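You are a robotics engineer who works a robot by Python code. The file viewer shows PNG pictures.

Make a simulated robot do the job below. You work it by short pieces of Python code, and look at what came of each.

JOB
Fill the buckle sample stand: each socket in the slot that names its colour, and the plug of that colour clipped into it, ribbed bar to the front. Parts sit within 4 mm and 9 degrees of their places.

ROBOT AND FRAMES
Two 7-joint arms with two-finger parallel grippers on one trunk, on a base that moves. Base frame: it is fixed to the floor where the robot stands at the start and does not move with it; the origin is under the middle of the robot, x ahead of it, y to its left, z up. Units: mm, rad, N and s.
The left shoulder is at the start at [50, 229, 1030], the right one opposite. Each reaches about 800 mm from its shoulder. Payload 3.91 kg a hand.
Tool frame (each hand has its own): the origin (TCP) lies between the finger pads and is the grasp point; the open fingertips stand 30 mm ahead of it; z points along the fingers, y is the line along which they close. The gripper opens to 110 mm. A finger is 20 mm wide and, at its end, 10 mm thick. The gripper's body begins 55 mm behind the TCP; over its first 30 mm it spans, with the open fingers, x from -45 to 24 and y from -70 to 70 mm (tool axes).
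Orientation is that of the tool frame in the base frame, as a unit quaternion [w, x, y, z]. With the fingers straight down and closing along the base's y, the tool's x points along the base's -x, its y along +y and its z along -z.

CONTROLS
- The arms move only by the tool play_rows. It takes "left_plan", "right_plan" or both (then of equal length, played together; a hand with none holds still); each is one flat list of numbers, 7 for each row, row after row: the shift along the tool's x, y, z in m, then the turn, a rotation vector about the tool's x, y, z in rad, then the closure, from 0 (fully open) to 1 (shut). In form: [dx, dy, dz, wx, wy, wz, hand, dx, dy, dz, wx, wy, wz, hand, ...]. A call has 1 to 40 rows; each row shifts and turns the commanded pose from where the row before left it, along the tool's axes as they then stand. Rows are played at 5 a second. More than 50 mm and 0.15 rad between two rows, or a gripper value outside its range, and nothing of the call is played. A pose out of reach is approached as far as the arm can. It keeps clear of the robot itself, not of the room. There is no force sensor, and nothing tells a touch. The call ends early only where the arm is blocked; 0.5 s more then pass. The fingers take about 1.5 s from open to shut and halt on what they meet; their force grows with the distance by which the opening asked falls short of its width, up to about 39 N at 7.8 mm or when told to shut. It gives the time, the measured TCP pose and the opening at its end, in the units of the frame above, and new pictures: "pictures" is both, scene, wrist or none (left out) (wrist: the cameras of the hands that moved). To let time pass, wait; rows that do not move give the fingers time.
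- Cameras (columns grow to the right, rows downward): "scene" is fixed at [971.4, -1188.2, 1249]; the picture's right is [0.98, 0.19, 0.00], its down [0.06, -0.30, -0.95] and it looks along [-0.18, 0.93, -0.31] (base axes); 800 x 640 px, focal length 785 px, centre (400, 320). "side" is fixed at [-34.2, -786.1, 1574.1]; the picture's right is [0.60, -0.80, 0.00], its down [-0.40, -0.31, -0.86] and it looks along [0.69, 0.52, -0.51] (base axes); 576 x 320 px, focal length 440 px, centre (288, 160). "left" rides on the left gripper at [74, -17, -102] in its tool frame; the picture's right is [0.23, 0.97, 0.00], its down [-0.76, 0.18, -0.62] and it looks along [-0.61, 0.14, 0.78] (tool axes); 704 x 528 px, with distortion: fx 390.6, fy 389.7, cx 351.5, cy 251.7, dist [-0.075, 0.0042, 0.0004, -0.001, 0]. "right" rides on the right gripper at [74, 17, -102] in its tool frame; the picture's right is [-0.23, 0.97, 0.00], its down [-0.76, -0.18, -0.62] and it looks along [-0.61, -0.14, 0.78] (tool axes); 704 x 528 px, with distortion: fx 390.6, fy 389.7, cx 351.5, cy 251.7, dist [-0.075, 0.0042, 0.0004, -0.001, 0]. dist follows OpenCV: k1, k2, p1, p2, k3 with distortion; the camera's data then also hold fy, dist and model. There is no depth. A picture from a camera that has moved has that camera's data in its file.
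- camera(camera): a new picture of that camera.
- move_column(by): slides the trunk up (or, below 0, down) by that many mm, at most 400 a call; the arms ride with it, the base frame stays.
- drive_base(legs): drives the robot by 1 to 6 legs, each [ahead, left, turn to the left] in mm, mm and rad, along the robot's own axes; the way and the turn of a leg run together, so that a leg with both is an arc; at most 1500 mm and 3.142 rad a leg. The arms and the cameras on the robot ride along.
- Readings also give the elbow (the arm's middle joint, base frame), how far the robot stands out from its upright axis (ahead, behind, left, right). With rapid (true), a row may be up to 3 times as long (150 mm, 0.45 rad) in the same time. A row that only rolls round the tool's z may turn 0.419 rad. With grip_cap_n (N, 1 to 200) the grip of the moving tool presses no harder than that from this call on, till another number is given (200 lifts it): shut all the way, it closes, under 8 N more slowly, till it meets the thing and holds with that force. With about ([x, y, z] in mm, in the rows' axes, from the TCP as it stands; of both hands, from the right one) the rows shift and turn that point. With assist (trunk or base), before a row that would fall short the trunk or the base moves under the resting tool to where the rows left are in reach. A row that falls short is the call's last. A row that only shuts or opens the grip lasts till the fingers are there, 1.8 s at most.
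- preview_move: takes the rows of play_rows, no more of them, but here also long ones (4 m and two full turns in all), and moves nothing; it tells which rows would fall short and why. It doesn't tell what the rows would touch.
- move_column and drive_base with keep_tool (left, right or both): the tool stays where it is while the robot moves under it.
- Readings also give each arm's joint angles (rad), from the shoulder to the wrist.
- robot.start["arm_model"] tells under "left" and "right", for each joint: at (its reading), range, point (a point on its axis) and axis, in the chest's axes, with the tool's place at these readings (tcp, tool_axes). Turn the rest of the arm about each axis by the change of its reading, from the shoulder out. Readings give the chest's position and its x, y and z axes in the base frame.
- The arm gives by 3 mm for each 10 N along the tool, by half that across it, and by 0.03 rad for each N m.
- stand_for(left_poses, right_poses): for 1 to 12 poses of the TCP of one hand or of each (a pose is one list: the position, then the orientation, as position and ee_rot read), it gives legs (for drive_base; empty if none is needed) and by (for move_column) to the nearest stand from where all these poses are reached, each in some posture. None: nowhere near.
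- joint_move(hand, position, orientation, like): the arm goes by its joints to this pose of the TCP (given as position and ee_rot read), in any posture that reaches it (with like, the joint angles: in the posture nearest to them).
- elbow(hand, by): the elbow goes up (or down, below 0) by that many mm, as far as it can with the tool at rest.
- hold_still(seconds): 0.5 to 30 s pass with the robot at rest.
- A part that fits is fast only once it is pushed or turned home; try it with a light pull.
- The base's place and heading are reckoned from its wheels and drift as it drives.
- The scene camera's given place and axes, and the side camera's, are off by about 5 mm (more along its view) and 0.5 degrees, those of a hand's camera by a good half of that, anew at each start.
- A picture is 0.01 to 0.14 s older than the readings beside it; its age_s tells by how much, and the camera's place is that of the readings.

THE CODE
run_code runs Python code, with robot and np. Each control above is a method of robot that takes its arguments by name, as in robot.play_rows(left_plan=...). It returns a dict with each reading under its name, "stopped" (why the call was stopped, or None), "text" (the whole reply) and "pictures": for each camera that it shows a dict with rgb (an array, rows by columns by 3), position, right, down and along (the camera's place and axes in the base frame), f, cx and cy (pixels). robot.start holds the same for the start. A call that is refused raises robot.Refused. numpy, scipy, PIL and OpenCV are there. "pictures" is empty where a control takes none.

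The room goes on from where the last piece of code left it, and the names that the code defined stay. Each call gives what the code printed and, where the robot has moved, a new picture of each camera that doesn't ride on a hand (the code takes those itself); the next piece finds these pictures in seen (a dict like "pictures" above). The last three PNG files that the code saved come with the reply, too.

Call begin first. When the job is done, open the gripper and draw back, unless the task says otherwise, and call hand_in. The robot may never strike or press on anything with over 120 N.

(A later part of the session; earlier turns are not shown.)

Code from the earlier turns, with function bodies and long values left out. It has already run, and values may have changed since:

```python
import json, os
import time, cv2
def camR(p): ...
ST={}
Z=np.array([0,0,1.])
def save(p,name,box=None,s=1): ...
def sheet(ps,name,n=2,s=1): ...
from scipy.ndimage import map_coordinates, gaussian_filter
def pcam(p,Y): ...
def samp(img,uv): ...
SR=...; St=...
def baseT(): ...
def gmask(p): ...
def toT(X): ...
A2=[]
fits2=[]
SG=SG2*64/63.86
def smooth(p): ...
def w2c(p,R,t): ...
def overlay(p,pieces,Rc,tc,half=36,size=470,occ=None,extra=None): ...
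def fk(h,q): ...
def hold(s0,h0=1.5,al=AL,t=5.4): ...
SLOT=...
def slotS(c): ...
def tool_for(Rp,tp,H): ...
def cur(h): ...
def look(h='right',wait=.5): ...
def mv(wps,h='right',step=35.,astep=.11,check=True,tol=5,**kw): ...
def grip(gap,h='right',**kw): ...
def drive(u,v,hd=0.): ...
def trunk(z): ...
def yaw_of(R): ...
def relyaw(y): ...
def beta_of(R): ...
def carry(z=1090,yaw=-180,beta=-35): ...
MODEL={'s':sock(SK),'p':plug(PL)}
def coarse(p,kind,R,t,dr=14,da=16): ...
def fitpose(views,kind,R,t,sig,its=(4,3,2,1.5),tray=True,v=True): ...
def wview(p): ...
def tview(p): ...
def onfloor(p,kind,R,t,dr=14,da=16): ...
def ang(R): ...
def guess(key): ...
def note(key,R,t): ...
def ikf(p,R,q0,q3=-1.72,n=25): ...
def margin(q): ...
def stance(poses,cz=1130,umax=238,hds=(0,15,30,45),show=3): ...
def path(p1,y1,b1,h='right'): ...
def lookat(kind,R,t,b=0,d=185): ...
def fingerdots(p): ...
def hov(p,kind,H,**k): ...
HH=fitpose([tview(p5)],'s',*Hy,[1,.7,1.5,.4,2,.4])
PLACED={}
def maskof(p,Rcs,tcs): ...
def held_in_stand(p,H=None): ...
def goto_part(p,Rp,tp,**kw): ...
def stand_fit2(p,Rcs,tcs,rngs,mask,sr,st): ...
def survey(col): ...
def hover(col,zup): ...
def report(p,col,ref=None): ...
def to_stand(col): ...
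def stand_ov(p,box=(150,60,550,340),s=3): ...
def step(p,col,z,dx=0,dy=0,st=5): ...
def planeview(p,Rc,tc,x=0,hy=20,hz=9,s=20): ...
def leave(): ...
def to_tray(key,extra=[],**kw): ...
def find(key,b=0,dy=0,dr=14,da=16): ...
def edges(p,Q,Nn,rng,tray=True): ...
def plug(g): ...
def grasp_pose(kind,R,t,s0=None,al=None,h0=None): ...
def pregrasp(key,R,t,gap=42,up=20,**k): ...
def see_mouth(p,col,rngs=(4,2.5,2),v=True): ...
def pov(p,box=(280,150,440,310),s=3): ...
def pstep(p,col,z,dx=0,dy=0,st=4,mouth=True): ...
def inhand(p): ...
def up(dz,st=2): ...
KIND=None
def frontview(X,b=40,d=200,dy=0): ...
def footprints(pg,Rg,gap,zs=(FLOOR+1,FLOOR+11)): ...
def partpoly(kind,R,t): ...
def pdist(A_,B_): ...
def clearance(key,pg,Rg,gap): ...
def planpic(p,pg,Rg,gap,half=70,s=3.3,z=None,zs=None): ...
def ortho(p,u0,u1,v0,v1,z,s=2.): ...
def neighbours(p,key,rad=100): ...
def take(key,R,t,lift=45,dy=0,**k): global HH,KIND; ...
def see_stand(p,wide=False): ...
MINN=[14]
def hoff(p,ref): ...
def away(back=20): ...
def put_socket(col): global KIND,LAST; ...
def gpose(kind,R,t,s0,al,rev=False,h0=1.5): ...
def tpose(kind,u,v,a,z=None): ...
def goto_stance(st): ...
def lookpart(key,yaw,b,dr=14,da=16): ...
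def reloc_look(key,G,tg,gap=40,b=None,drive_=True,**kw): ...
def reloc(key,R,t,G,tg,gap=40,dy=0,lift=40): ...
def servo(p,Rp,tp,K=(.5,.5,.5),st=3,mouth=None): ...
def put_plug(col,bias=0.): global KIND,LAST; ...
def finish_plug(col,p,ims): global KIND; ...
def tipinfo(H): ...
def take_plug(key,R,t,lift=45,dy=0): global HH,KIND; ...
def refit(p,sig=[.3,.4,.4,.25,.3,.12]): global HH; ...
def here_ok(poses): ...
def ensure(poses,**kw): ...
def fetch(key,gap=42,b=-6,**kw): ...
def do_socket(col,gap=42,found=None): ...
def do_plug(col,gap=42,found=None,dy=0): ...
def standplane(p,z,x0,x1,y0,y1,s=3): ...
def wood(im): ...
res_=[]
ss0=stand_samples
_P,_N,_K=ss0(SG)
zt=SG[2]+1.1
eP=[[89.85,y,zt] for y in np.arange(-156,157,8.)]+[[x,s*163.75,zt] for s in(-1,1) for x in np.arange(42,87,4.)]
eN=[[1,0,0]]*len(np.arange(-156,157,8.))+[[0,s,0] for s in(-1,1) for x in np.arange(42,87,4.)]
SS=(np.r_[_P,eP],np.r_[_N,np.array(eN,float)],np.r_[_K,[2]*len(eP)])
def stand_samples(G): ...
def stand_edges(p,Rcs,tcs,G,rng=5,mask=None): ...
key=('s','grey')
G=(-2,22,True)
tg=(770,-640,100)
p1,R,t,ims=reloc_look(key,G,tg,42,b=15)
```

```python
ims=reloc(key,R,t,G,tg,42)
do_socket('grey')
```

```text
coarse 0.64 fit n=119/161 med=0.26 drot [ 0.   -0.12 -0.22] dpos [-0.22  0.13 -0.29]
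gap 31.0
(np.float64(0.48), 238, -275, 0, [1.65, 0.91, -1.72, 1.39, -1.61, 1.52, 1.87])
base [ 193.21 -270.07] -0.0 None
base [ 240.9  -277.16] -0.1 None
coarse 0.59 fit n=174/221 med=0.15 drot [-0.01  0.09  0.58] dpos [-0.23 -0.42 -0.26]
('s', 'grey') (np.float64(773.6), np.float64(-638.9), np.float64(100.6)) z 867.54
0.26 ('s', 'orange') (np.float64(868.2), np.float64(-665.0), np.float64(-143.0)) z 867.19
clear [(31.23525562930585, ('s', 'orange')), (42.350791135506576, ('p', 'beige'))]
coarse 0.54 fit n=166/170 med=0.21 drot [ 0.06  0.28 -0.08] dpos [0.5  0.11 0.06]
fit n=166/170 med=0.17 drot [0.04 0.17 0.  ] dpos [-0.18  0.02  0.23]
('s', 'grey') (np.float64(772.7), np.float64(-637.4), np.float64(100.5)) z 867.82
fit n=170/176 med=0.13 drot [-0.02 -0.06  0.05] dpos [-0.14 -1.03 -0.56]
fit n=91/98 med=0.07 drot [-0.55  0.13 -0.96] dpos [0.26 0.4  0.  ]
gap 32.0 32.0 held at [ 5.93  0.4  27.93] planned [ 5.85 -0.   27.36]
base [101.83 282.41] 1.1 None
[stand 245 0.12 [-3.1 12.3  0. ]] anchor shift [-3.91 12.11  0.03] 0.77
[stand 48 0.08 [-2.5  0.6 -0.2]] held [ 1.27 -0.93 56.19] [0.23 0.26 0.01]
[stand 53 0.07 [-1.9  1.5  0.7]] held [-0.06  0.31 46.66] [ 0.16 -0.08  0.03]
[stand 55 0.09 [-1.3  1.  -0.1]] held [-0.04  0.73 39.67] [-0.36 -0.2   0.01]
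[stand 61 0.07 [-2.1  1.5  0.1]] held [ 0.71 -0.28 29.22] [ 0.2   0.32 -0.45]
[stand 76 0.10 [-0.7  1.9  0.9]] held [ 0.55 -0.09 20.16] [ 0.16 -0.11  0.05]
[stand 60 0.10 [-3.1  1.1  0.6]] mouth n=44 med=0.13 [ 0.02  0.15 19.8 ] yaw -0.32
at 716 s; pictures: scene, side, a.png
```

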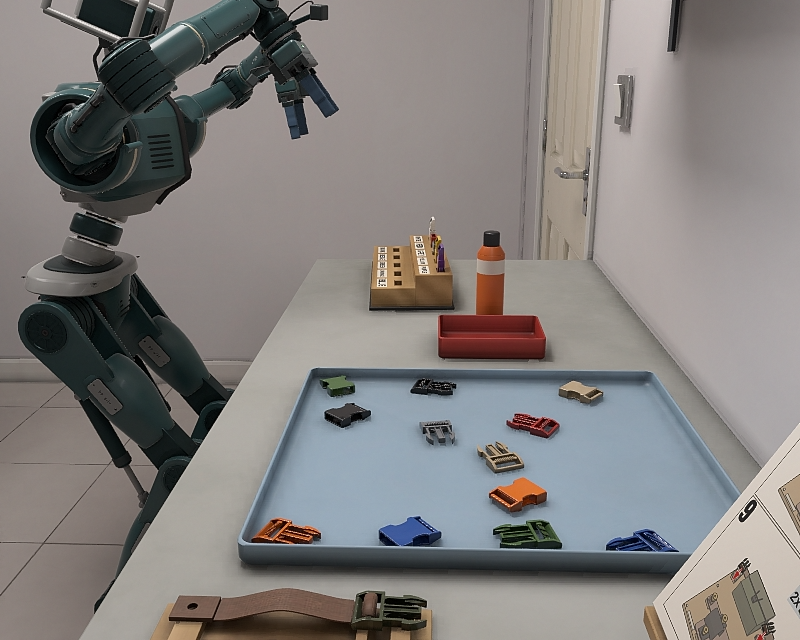

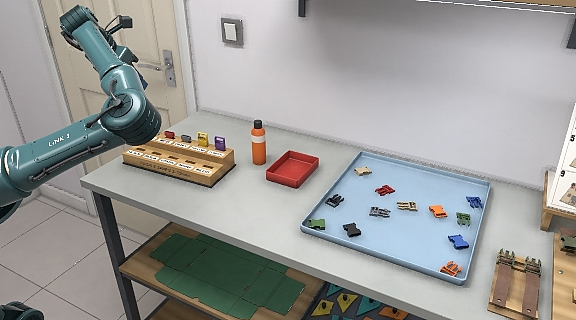

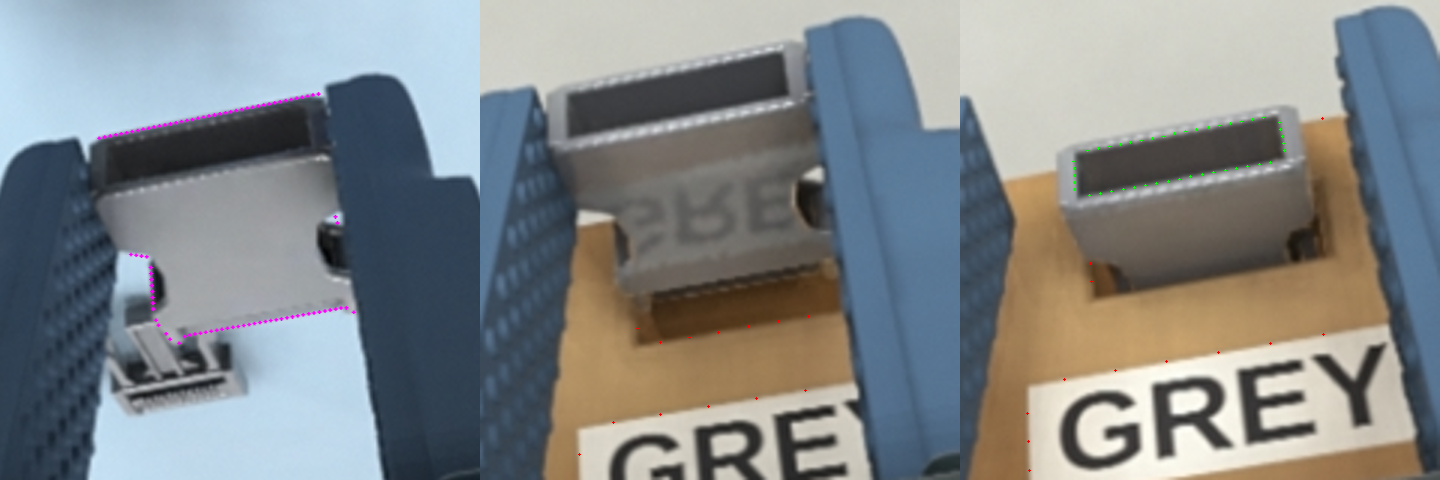

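```python
see_stand0=see_stand
def see_stand(p,wide=False):
    global St
    r=see_stand0(p,wide)
    if not wide: St=St+.3*(camR(p)@p['cs'][1]+p['position']-St)
    return r
do_plug('grey')
```

```text
(np.float64(0.49), 238, -124, 0, [1.63, 0.91, -1.72, 1.08, -1.38, 1.51, -1.62])
base [ 235.29 -121.58] 0.5 None
coarse 0.53 fit n=315/396 med=0.24 drot [-0.17 -0.02  0.  ] dpos [ 0.04 -0.29 -0.36]
('p', 'grey') (np.float64(789.1), np.float64(-534.4), np.float64(-78.5)) z 866.94
0.26 ('p', 'beige') (np.float64(851.3), np.float64(-589.5), np.float64(113.0)) z 867.32
clear [(43.88426449679212, ('s', 'black')), (47.960749194702494, ('p', 'red'))]
coarse 0.58 fit n=276/311 med=0.18 drot [-0.01 -0.21  0.15] dpos [-0.1  -0.23  0.18]
fit n=277/311 med=0.18 drot [-0.   -0.1   0.01] dpos [-0.02  0.    0.04]
('p', 'grey') (np.float64(789.6), np.float64(-535.5), np.float64(-78.3)) z 867.16
fit n=233/317 med=0.17 drot [-0.03  0.01 -0.06] dpos [ 0.9   1.86 -2.32]
fingertip corner in the part frame [-22.43  -1.87  -3.36]
fit n=223/318 med=0.17 drot [-0.01  0.3  -0.06] dpos [-0.82  0.16 -0.07]
fit n=239/244 med=0.18 drot [ 0.22  0.93 -0.73] dpos [ 0.63 -0.19 -0.08]
fingertip corner in the part frame [-22.15  -0.1   -4.57]
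base [117.89 260.08] 0.6 None
[stand 217 0.17 [1.  3.  0.1]] anchor shift [0.76 3.01 0.08] 0.36
[stand 12 0.04 [-0.3  0.2  0.3]] Traceback (most recent call last):
  File "code55", line 13, in put_plug
    p=hover(col,MZ+31+10);see_mouth(p,col);refit(p);LAST=[p];SV.clear();m=[PLACED[('s',col)][1].copy()]
  File "code34", line 36, in hover
    mv([(np.r_[pt[:2],max(pt[2]+15,1015)],Rt),(pt,Rt)],step=25);p=look();see_stand(p);report(p,col);return p
                                                                         ~~~~~~~~~^^^
  File "code63", line 5, in see_stand
    r=see_stand0(p,wide)
  File "code51", line 29, in see_stand
    if len(e[0])<(60 if wide else MINN[0]) or m>.45: raise RuntimeError('poor stand fit')
                                                     ^^^^^^^^^^^^^^^^^^^^^^^^^^^^^^^^^^^^
RuntimeError: poor stand fit
at 749 s; pictures: scene, side
```

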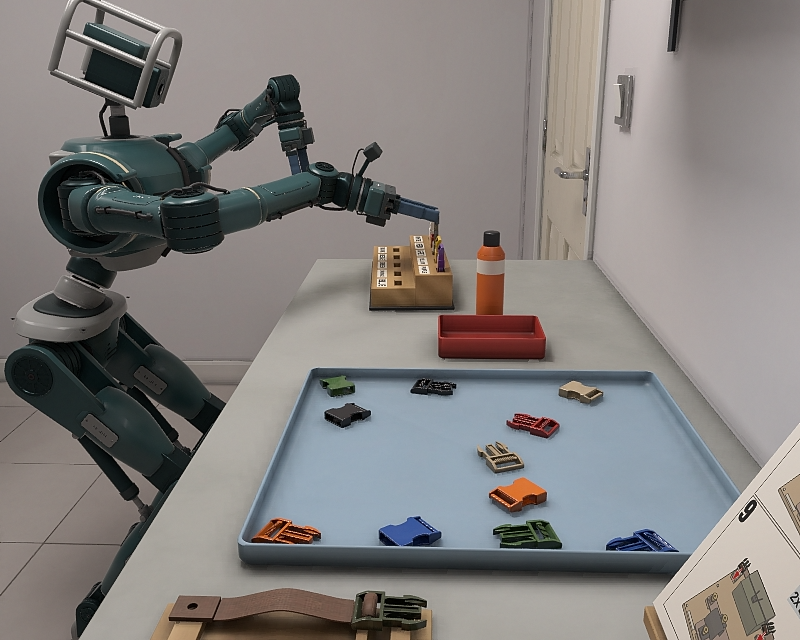

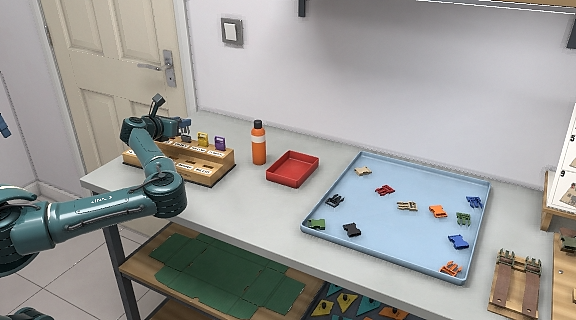

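```python
MINN[0]=6
def Hnom(x=-21.7):
    Rn=hold(-21.5,0,15)[0];return Rn,np.array([10,0,30])-Rn@[x,0,-4.25]
p=look(wait=0);see_stand(p)
HH=fitpose([tview(p)],'p',*Hnom(),[.5,.12,.8,1.5,.5,.06],its=(3,2,1.5),tray=False);tipinfo(HH)
see_mouth(p,'grey');report(p,'grey',PLACED[('s','grey')][1])
sheet([pov(p,(0,120,704,380),2),pov(p,(280,150,440,310),3.5)],'a',1)
```

```text
[stand 12 0.04 [-0.3  0.2  0.3]] fit n=246/250 med=0.23 drot [ 0.03  0.09 -0.52] dpos [ 0.68 -0.19 -0.03]
fingertip corner in the part frame [-22.38  -0.02  -4.25]
mouth n=35 med=0.18 [ 0.05  0.26 19.8 ] yaw -0.47
held [ 0.11 -0.21 37.94] [-0.17  0.64 -0.18]
at 749 s; pictures: a.png
```

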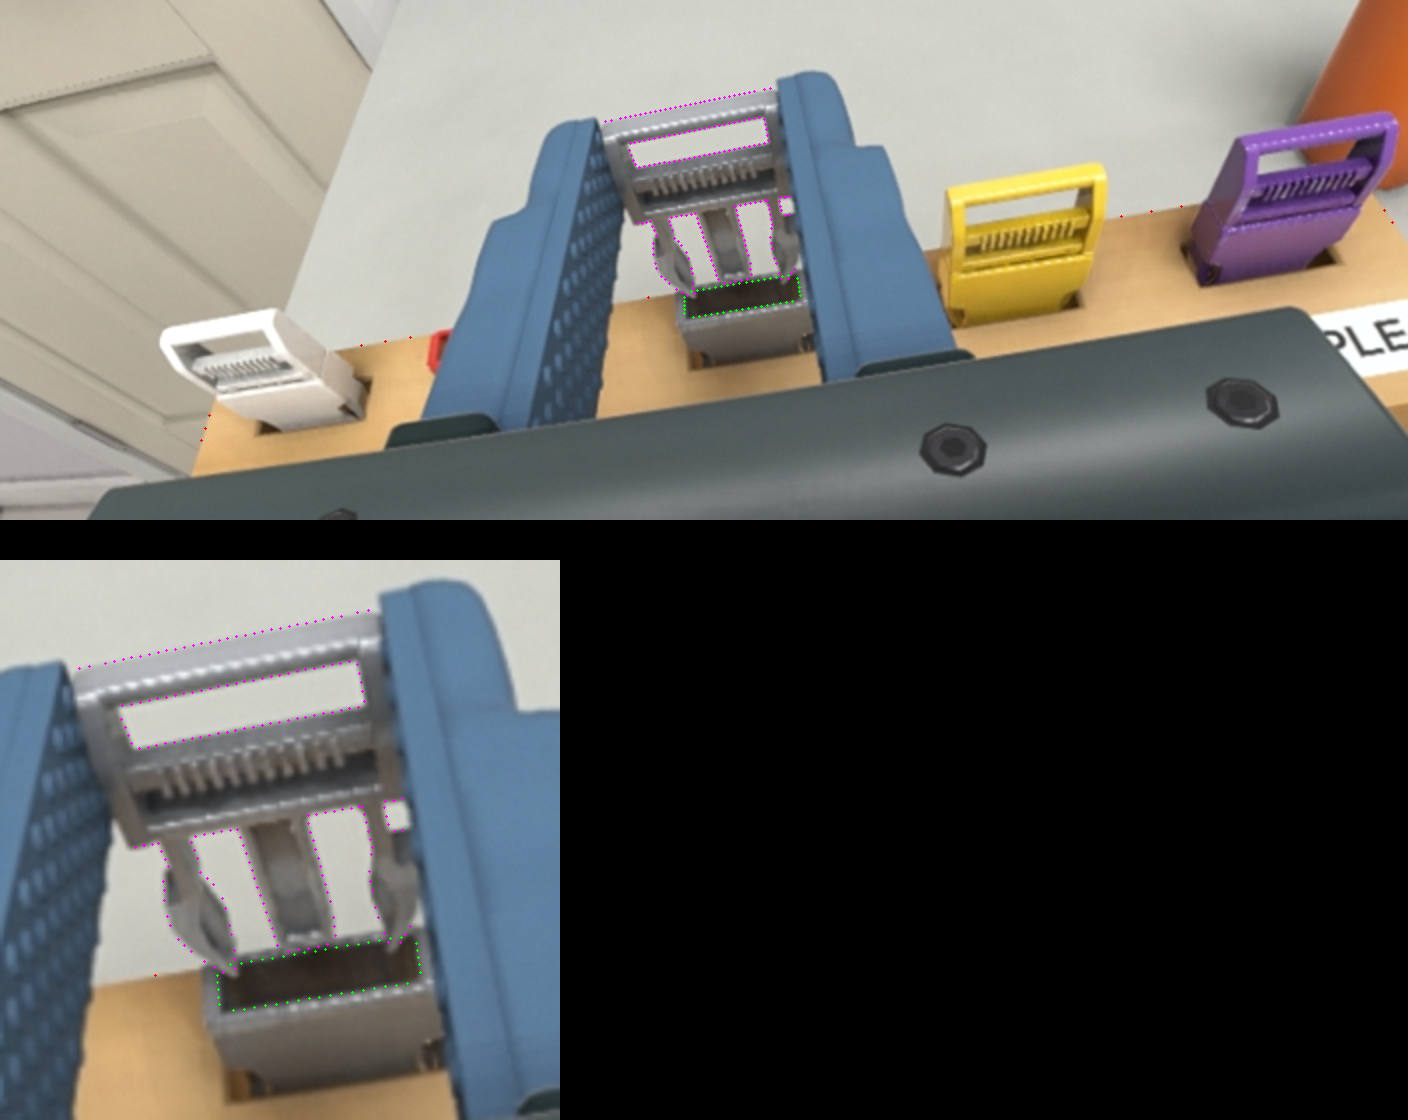

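```python
def refit(p,sig=[.3,.15,.4,.3,.3,.08]):
    global HH
    HH=fitpose([tview(p)],KIND,*HH,sig,its=(2,1.5,1.5),tray=False)
def take_plug(key,R,t,lift=45,dy=0):
    global HH,KIND
    pg,Rg=grasp_pose('p',R,t,h0=-.9);pg=pg+R[:,1]*dy
    mv([(pg+[0,0,14],Rg),(pg,Rg)],step=6);p3=look()
    Hp=(Rg.T@R,Rg.T@(t-pg));Hf=fitpose([tview(p3)],'p',*Hp,[.3,.3,3,1.5,1,1.5]);tipinfo(Hf)
    c=(np.array([10,0,30])-Hf[1])@Hf[0]
    if abs(c[2]+4.25)>1.6 or abs(c[0]+21.5)>2: save(hov(p3,'p',Hf),'a');raise RuntimeError('plug not where planned')
    g=grip(0);mv([(pg+[0,0,lift],Rg)],step=12)
    p5=look();HH=fitpose([tview(p5)],'p',*Hnom(),[.6,.25,1.,1.5,.6,.12]);KIND='p';tipinfo(HH)
    if not 30<p5['gap']<34: raise RuntimeError('odd gap')
    return p3,Hf,p5
col='grey';sheet(put_plug(col),'b',3,.8);leave()
key=('p','red');col='red';R,t=guess(key);print(stance([grasp_pose('p',R,t),lookat('p',R,t,-6)]))
```

```text
[stand 12 0.07 [ 0.3  0.5 -0.8]] held [-0.85 -0.87 62.73] [-0.23  0.11 -0.21]
mouth n=42 med=0.21 [ 0.17  0.35 19.8 ] yaw -0.54
fit n=245/247 med=0.23 drot [-0.03  0.24 -0.05] dpos [ 0.   -0.01 -0.08]
[stand 11 0.06 [ 0.7 -0.2 -0.6]] mouth n=29 med=0.15 [ 0.    0.35 19.8 ] yaw -0.36
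z 35.5 -> [ 0.42  0.75 35.34]
[stand 10 0.03 [-0.3  0.3 -0. ]] mouth n=27 med=0.18 [-0.14 -0.05 19.8 ] yaw -0.77
z 33 -> [ 0.22  1.13 32.97]
[stand 10 0.04 [ 1.  -0.5  0.2]] mouth n=28 med=0.22 [ 0.01  0.48 19.8 ] yaw -0.69
z 33 -> [ 0.68  0.09 32.34]
[stand 11 0.07 [-0.6  0.7  1.1]] mouth n=31 med=0.18 [-0.09  0.52 19.8 ] yaw -0.69
z 33 -> [ 0.31 -0.21 32.88]
[stand 11 0.02 [-0.5  0.3 -0.1]] z 27.5 -> [ 0.21 -0.06 27.51]
[stand 11 0.02 [-0.5  0.2 -0.2]] z 23 -> [-0.24 -0.85 24.21]
[stand 34 0.04 [-0.2  0.4  0.1]] z 14 -> [ 0.12 -0.45 14.89]
[stand 41 0.05 [-1.4  1.1  0.6]] z 5 -> [-0.08 -0.45  5.75]
[stand 34 0.09 [ 0.2  0.3 -0.1]] z -3.5 -> [ 0.25 -1.23  0.84]
[stand 28 0.05 [0.4 0.3 0.6]] z 11 -> [ 0.36 -0.56 11.01]
[stand 38 0.07 [-0.3  0.5 -0. ]] z -0.1608157131889243 -> [ 0.19 -0.47  0.86]
(np.float64(0.43), 238, -558, 45, [1.66, 1.12, -1.72, 1.48, -1.63, 1.51, 1.63])
(np.float64(0.37), 238, -628, 45, [1.64, 0.91, -1.72, 1.31, -1.61, 1.5, 1.67])
(np.float64(0.35), 238, -348, 30, [1.66, 1.2, -1.72, 1.45, -1.63, 1.48, 1.27])
(238, -558, 45)
at 777 s; pictures: scene, side, b.png
```

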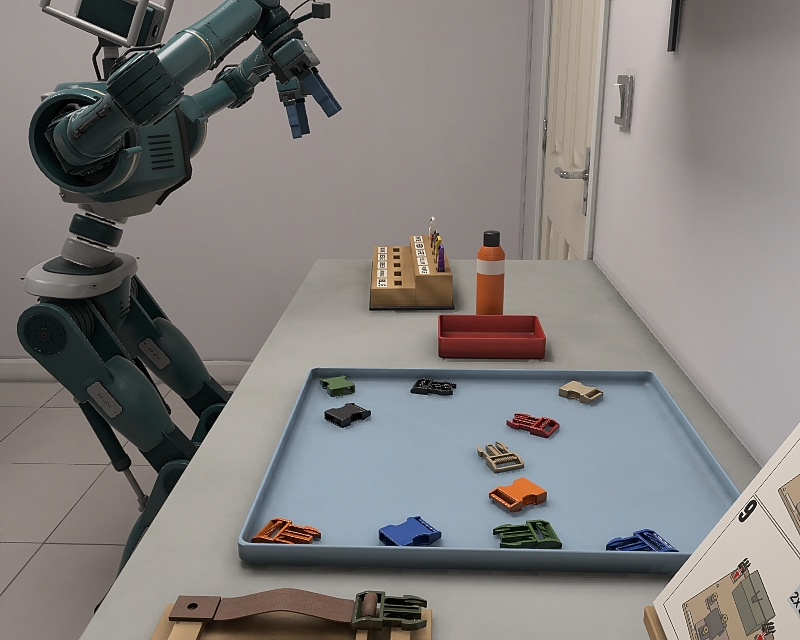

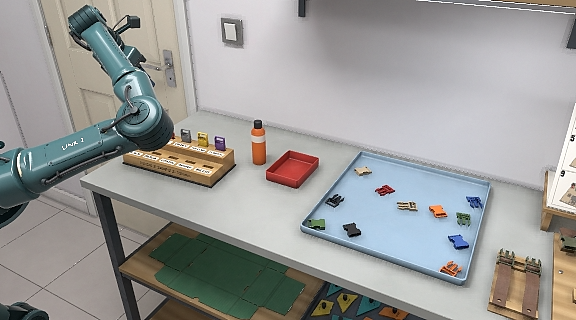

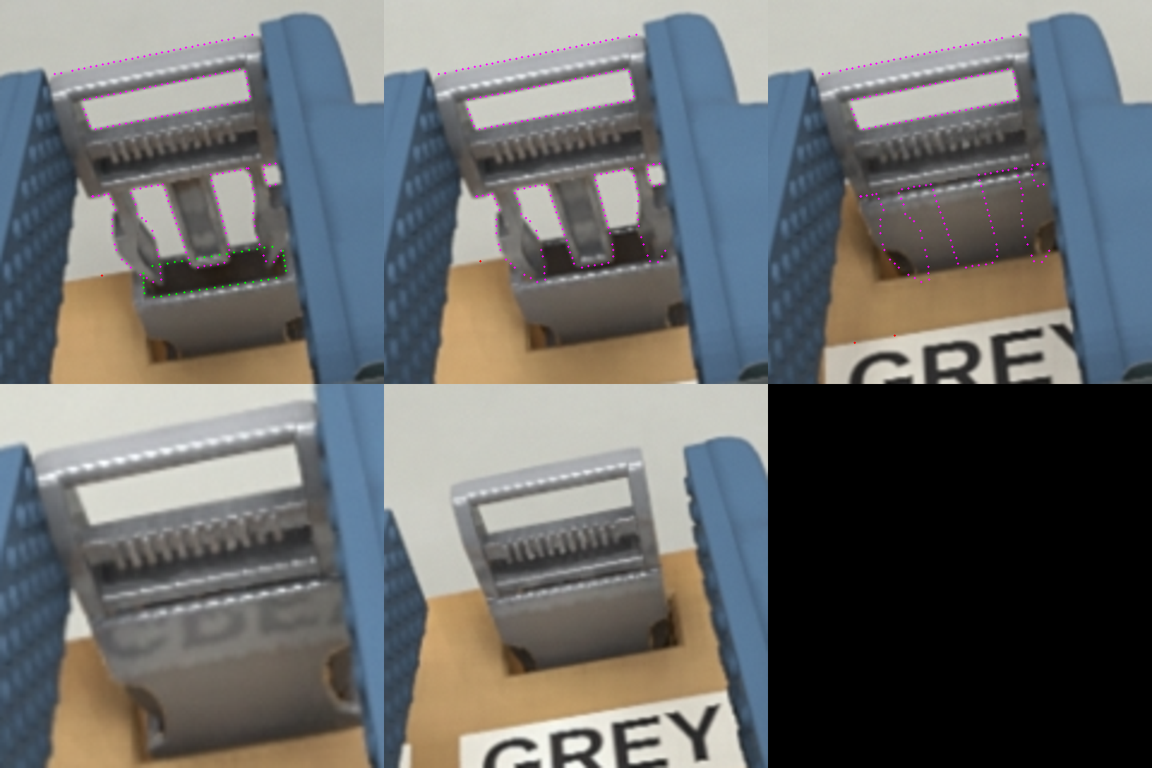

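```python
stance.__defaults__=(1130,238,(0,15,30),3)
do_plug('red')
```

```text
(np.float64(0.35), 238, -348, 30, [1.66, 1.2, -1.72, 1.45, -1.63, 1.48, 1.27])
base [ 188.87 -367.89] 30.4 None
base [ 237.95 -338.64] 30.3 None
coarse 0.19 fit n=161/396 med=0.20 drot [-0.01  0.09  0.44] dpos [ 0.82 -0.4  -0.22]
('p', 'red') (np.float64(893.0), np.float64(-513.9), np.float64(150.4)) z 867.08
0.28 ('p', 'beige') (np.float64(850.7), np.float64(-591.7), np.float64(113.2)) z 867.79
clear [(35.259637538173564, ('p', 'beige'))]
coarse 0.26 fit n=183/309 med=0.12 drot [-0.04 -0.02 -0.1 ] dpos [ 0.93  0.13 -0.42]
fit n=177/309 med=0.11 drot [-0.05 -0.08  0.01] dpos [ 0.25 -0.05 -0.3 ]
('p', 'red') (np.float64(893.6), np.float64(-514.8), np.float64(150.4)) z 866.36
fit n=195/317 med=0.11 drot [ 0.04 -0.08 -0.18] dpos [ 1.06 -0.18 -1.94]
fingertip corner in the part frame [-22.57   0.12  -3.82]
fit n=235/253 med=0.15 drot [-0.24  0.14 -0.33] dpos [-0.19 -0.11 -0.07]
fingertip corner in the part frame [-21.5    0.    -4.23]
base [100.7  338.73] 0.3 None
[stand 218 0.07 [-1.2 10.1 -0.7]] anchor shift [-2.44 11.15 -0.33] 0.88
[stand 4 0.06 [-0.3 -0.  -0.2]] Traceback (most recent call last):
  File "code55", line 13, in put_plug
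    p=hover(col,MZ+31+10);see_mouth(p,col);refit(p);LAST=[p];SV.clear();m=[PLACED[('s',col)][1].copy()]
  File "code34", line 36, in hover
    mv([(np.r_[pt[:2],max(pt[2]+15,1015)],Rt),(pt,Rt)],step=25);p=look();see_stand(p);report(p,col);return p
                                                                         ~~~~~~~~~^^^
  File "code63", line 5, in see_stand
    r=see_stand0(p,wide)
  File "code51", line 29, in see_stand
    if len(e[0])<(60 if wide else MINN[0]) or m>.45: raise RuntimeError('poor stand fit')
                                                     ^^^^^^^^^^^^^^^^^^^^^^^^^^^^^^^^^^^^
RuntimeError: poor stand fit
at 817 s; pictures: scene, side
```

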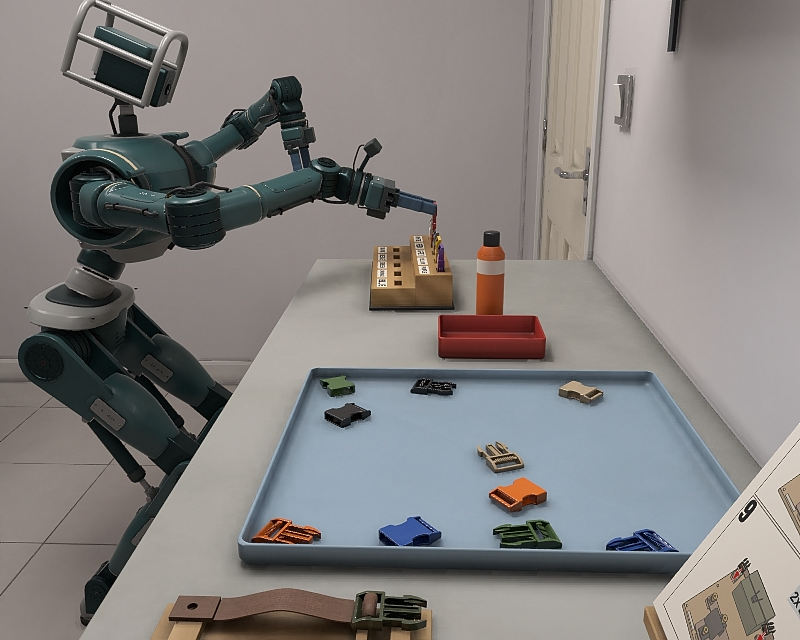

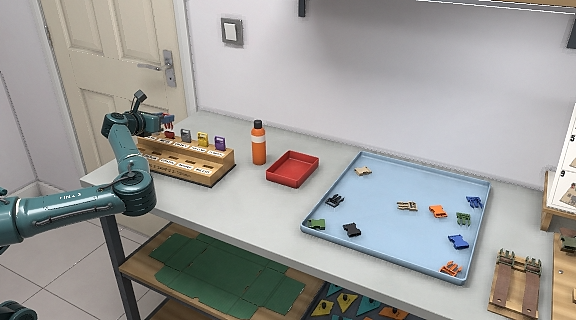

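```python
MINN[0]=0
p=look(wait=0);see_stand(p);see_mouth(p,'red');report(p,'red',PLACED[('s','red')][1])
sheet([pov(p,(0,120,704,380),2)],'a',1)
```

```text
[stand 4 0.05 [-0.3 -0.  -0.2]] mouth n=43 med=0.30 [-0.45  1.46 19.8 ] yaw -0.52
held [ 0.4  -1.58 41.19] [ 0.03  0.2  -0.29]
at 817 s; pictures: a.png
```

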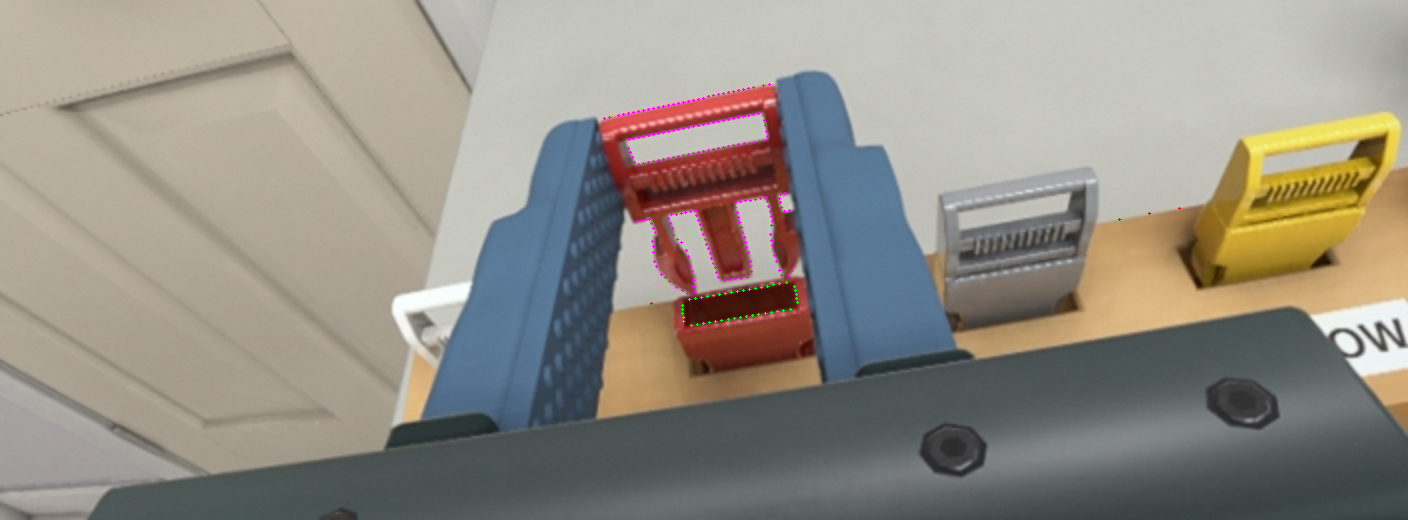

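```python
col='red';sheet(put_plug(col),'b',3,.8)
grip(100);FV=[]
def upright(p,X,half=40,size=300):
    # view of the vertical plane through the slot row, as seen from the front
    s=size/2/half;yy,zz=np.meshgrid(np.arange(half,-half,-1/s)[:size],np.arange(half,-half,-1/s)[:size]);Rcs,tcs=p['cs']
    uv=pcam(p,(np.stack([0*yy,yy,zz],-1)+X)@Rcs.T+tcs).astype(np.float32);return cv2.remap(p['rgb'],uv[...,0],uv[...,1],cv2.INTER_CUBIC)
ims=[]
for c in ('white','red','grey','yellow','purple'):
    p=frontview(SR@(slotS(c)+[0,0,16])+St,b=35,d=205);see_stand(p);ims.append(upright(p,slotS(c)+[-5,0,16],30,300))
sheet(ims,'a',5)
p0,R0=cur('right');mv([(np.r_[p0[:2],1040],R0)])
```

```text
[stand 4 0.07 [ 0.6 -0.   0.3]] held [ 0.47 -0.74 61.32] [ 0.06 -0.09  0.19]
mouth n=44 med=0.18 [-0.36  1.53 19.8 ] yaw -0.24
fit n=247/252 med=0.25 drot [-0.06  0.02  0.08] dpos [-0.09  0.05 -0.04]
[stand 7 0.07 [0.4 1.  0.6]] mouth n=28 med=0.18 [-0.56  0.67 19.8 ] yaw -0.57
z 35.5 -> [ 0.21  0.73 35.66]
[stand 10 0.05 [-0.2  0.8  0.2]] mouth n=31 med=0.19 [-0.82  0.5  19.8 ] yaw -0.45
z 33 -> [-0.7  -0.05 33.57]
[stand 10 0.05 [-0.9  0.5 -0.4]] mouth n=31 med=0.25 [-0.64  0.71 19.8 ] yaw -0.68
z 33 -> [-0.08 -0.84 32.4 ]
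[stand 10 0.05 [-0.5  0.5 -0.1]] z 27.5 -> [ 0.24  1.38 26.87]
[stand 11 0.04 [ 0.  -0.2 -0. ]] z 23 -> [ 1.17  0.64 22.46]
[stand 23 0.03 [-0.1 -0.   0.1]] z 14 -> [ 0.41  0.38 14.26]
[stand 30 0.03 [-0.1  0.4 -0.5]] z 5 -> [0.5  0.49 5.19]
[stand 27 0.07 [-0.9  0.1  0.7]] z -3.5 -> [0.21 0.62 0.78]
[stand 25 0.05 [-0.2  0.3  0.6]] z 11 -> [0.84 0.57 9.9 ]
[stand 24 0.09 [ 0.8 -1.6  0.1]] z -0.21669048448960382 -> [0.68 0.45 0.78]
[705.89 231.54 982.84]
[stand 120 0.18 [-0.3 -0.1 -1.4]] [710.15 167.66 982.42]
[stand 135 0.22 [-0.1 -1.   0.7]] [714.51 103.52 982.64]
[stand 153 0.27 [-0.1 -0.9  0.8]] [718.86  39.4  982.89]
[stand 107 0.19 [-0.9  1.  -0.6]] [722.93 -24.18 982.7 ]
[stand 71 0.16 [-0.6  1.1 -1.3]]
at 854 s; pictures: scene, side, b.png, a.png
```

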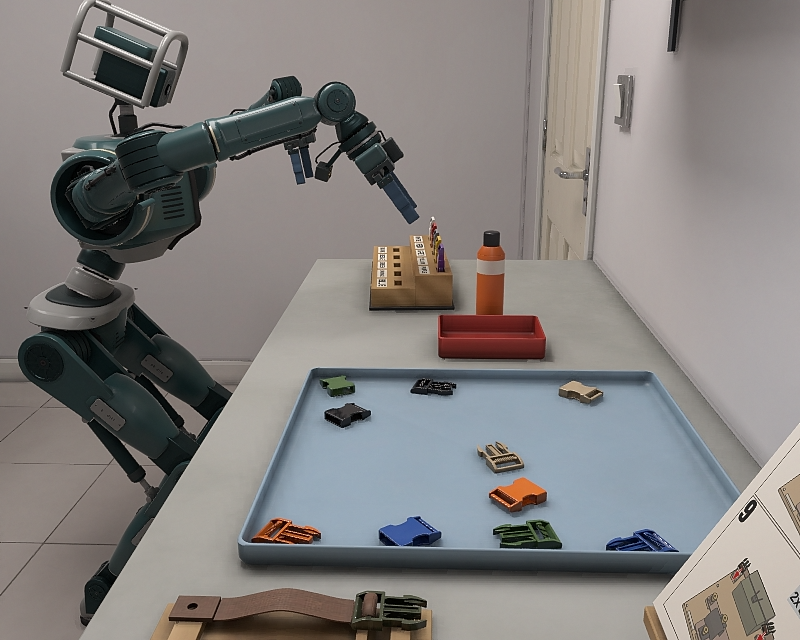

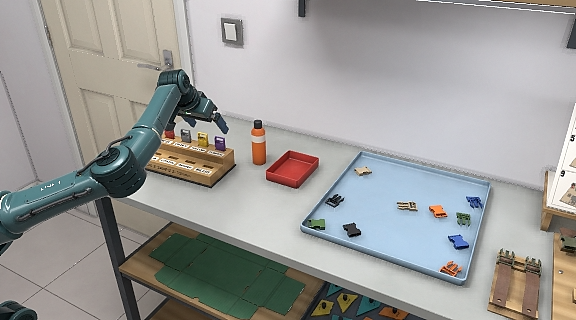

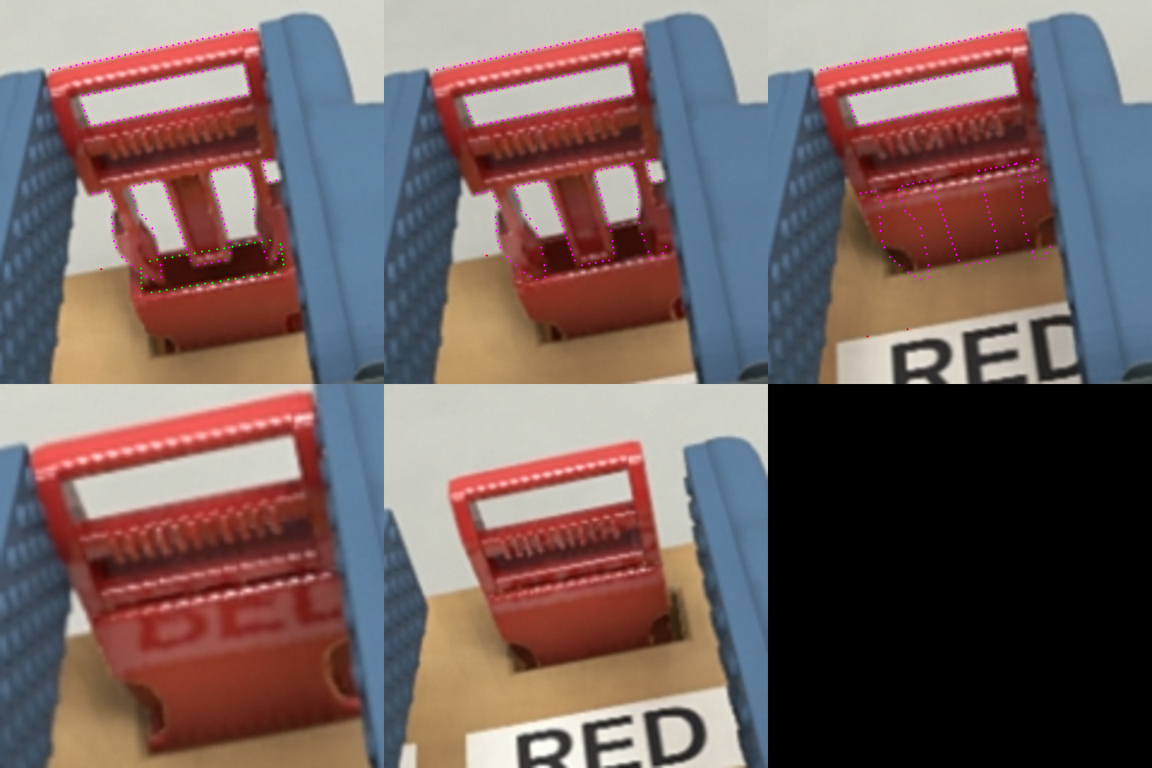

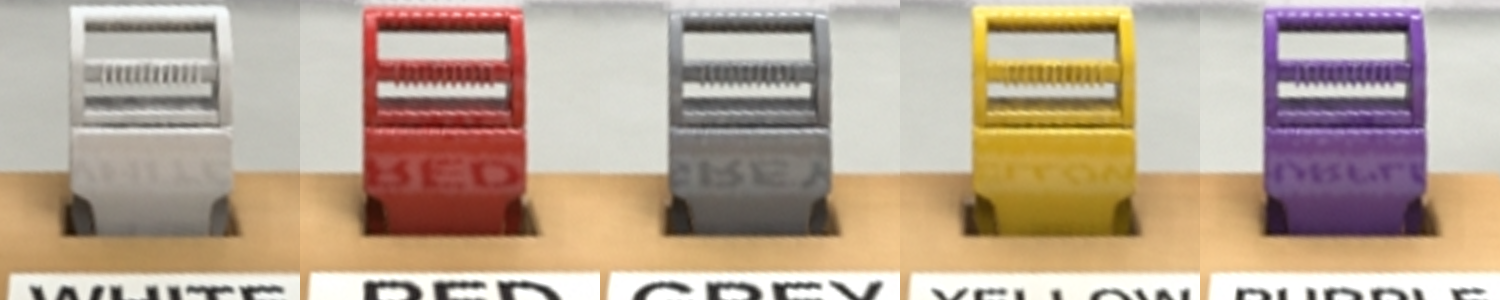

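```python
MINN[0]=6
def to_stand(col):
    carry()
    sv=toT(SR@slotS(col)+St)
    drive(110+(sv[0]-780)*.6,sv[1]+160,0);trunk(1020 if SLOT[col][0] else 1005)
    return survey(col)
trunk(1130);b,Rb,hd=baseT();mv(path(b+Rb@[470,-200,1150],hd-40,20))
do_socket('black')
os.replace('a.png','c.png')
do_socket('orange')
```

```text
(np.float64(0.43), 238, -617, 15, [1.66, 0.18, -1.72, 1.4, -1.4, 1.54, -2.49])
base [ 187.85 -632.34] 15.4 None
base [ 236.21 -614.7 ] 15.3 None
coarse 0.47 fit n=149/221 med=0.17 drot [ 0.02  0.09 -0.2 ] dpos [-0.15 -0.36 -0.27]
('s', 'black') (np.float64(685.7), np.float64(-505.1), np.float64(46.3)) z 867.53
0.16 ('s', 'green') (np.float64(660.7), np.float64(-418.2), np.float64(118.2)) z 867.72
clear [(42.20556067470415, ('s', 'green'))]
coarse 0.71 fit n=170/170 med=0.16 drot [0.09 0.3  0.12] dpos [ 0.9  -0.17 -0.39]
fit n=169/169 med=0.12 drot [0.07 0.05 0.01] dpos [ 0.14 -0.02 -0.13]
('s', 'black') (np.float64(686.8), np.float64(-503.4), np.float64(46.4)) z 867.01
fit n=160/179 med=0.12 drot [0.02 0.05 0.14] dpos [-1.17  1.53  0.14]
fit n=100/100 med=0.08 drot [-0.67  0.12 -0.25] dpos [0.46 0.24 0.21]
gap 32.1 32.1 held at [ 6.39  0.24 26.78] planned [ 5.85  0.   27.36]
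base [ 39.14 404.05] 1.8 None
[stand 207 0.05 [-5.6  7.6  0.3]] anchor shift [-7.23  7.74  0.16] 0.88
[stand 118 0.09 [-0.4  0.2 -0.6]] held [ 1.17 -0.14 58.83] [0.06 0.15 0.02]
[stand 127 0.10 [-0.1  0.2  2.4]] held [-1.13  0.07 45.42] [ 0.03  0.19 -0.02]
[stand 131 0.09 [ 0.5 -0.1 -0.7]] held [ 0.57 -0.15 46.81] [ 0.05 -0.36  0.01]
[stand 130 0.11 [ 0.8  0.2 -1. ]] held [ 0.13  0.62 39.42] [ 0.07  0.13 -0.04]
[stand 121 0.09 [-1.4 -0.8 -0.3]] held [ 0.83 -0.11 29.7 ] [ 0.03 -0.07 -0.03]
[stand 110 0.12 [0.3 0.1 1.1]] held [ 0.62  0.38 21.2 ] [-0.02 -0.26  0.1 ]
[stand 118 0.10 [0.6 0.9 0.4]] mouth n=44 med=0.25 [-0.45  0.25 19.8 ] yaw -0.18
(np.float64(0.24), 238, -539, 30, [1.66, 1.21, -1.72, 1.58, -1.56, 1.41, 0.25])
base [ 182.42 -560.92] 29.9 None
base [ 239.97 -537.25] 29.6 None
coarse 0.23 fit n=98/208 med=0.15 drot [0.02 0.16 1.59] dpos [ 0.2  -2.1  -0.25]
('s', 'orange') (np.float64(861.6), np.float64(-672.7), np.float64(-143.4)) z 867.55
0.27 ('p', 'beige') (np.float64(849.1), np.float64(-592.2), np.float64(113.0)) z 866.89
0.22 ('p', 'green') (np.float64(864.4), np.float64(-737.5), np.float64(-167.8)) z 867.35
clear [(15.335940685987401, ('p', 'beige')), (21.32646948324362, ('p', 'green'))]
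coarse 0.35 fit n=103/172 med=0.17 drot [ 0.04  0.2  -0.09] dpos [-0.83 -0.69 -0.4 ]
fit n=108/168 med=0.11 drot [0.03 0.03 0.12] dpos [ 0.46 -0.1  -0.34]
('s', 'orange') (np.float64(860.5), np.float64(-671.6), np.float64(-143.4)) z 866.81
fit n=108/174 med=0.12 drot [-0.08  0.03 -0.06] dpos [ 0.48  0.27 -0.33]
fit n=73/99 med=0.05 drot [-0.36 -0.27 -0.3 ] dpos [ 0.02 -0.04 -0.07]
gap 32.2 32.2 held at [ 5.52 -0.04 27.91] planned [ 5.85 -0.   27.36]
base [ 69.06 195.42] -0.3 None
[stand 195 0.05 [ 2.9  1.2 -0.8]] anchor shift [ 2.86  1.56 -0.35] 0.6
[stand 153 0.08 [-2.   0.1 -0.7]] held [ 1.05  0.43 56.52] [-0.01 -0.23  0.19]
[stand 165 0.13 [-1.3 -1.1  0.6]] held [-0.32  0.72 47.58] [ 0.   -0.2   0.21]
[stand 158 0.08 [ 0.2 -0.8  0.8]] held [-0.25 -0.24 39.42] [ 0.04  0.28 -0.3 ]
[stand 157 0.09 [-0.3  0.4 -0.4]] held [ 0.48 -0.42 29.28] [-0.   -0.23  0.16]
[stand 156 0.20 [-0.2 -0.1  1. ]] held [ 0.6  -0.07 19.42] [ 0.   -0.22  0.17]
[stand 145 0.16 [0.3 0.6 0.3]] mouth n=44 med=0.18 [-0.44 -0.69 19.8 ] yaw -0.44
at 984 s; pictures: scene, side, c.png, a.png
```

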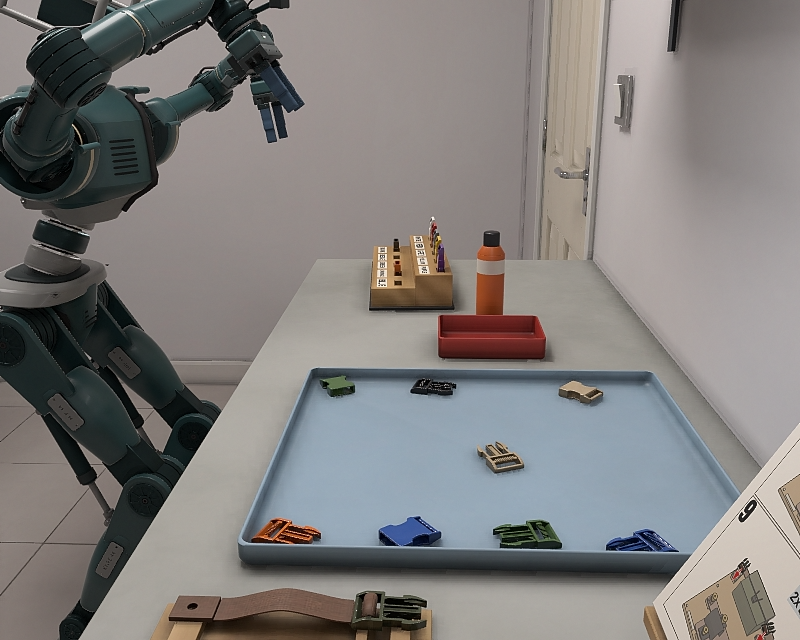

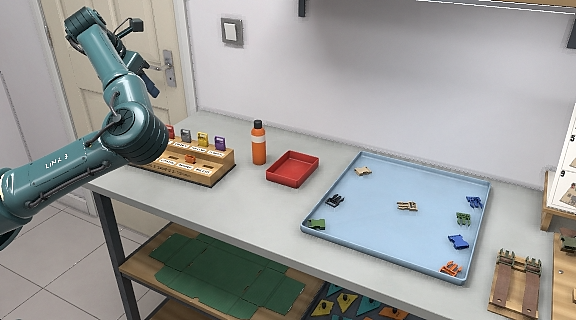

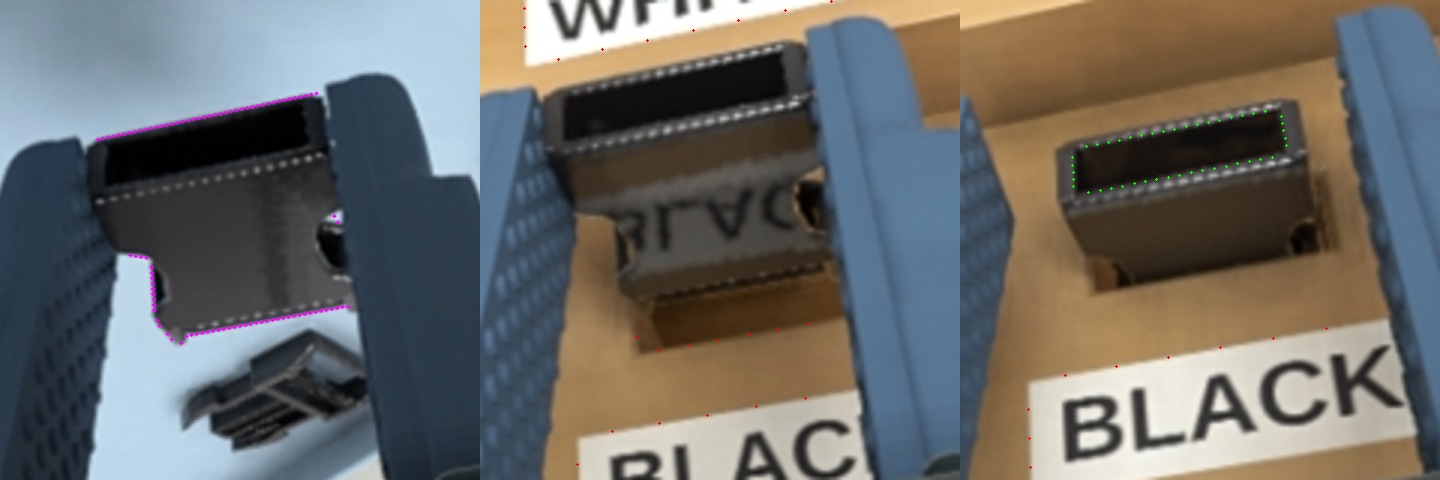

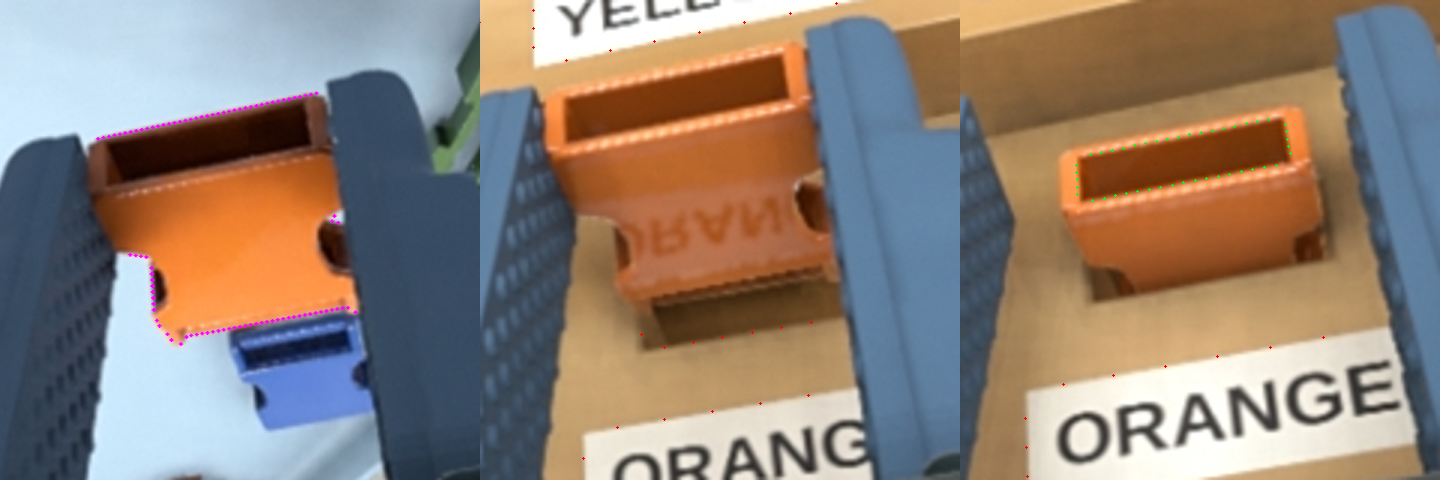

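```python
key=('s','green');F=fetch(key,40);p1,R,t,ims=F
sheet([ims[0],ims[1],planpic(p1,*grasp_pose('s',R,t),40,z=880)],'a',3)
```

```text
(np.float64(0.49), 150, -121, 0, [1.66, 0.88, -1.72, 1.59, -1.62, 1.51, 1.79])
base [ 153.11 -107.84] 1.0 None
coarse 0.38 fit n=127/213 med=0.27 drot [ 0.05  0.05 -0.21] dpos [-0.08  0.47  0.13]
('s', 'green') (np.float64(660.1), np.float64(-412.1), np.float64(118.0)) z 867.93
clear [(51.54308037976163, ('p', 'black'))]
at 993 s; pictures: scene, side, a.png
```

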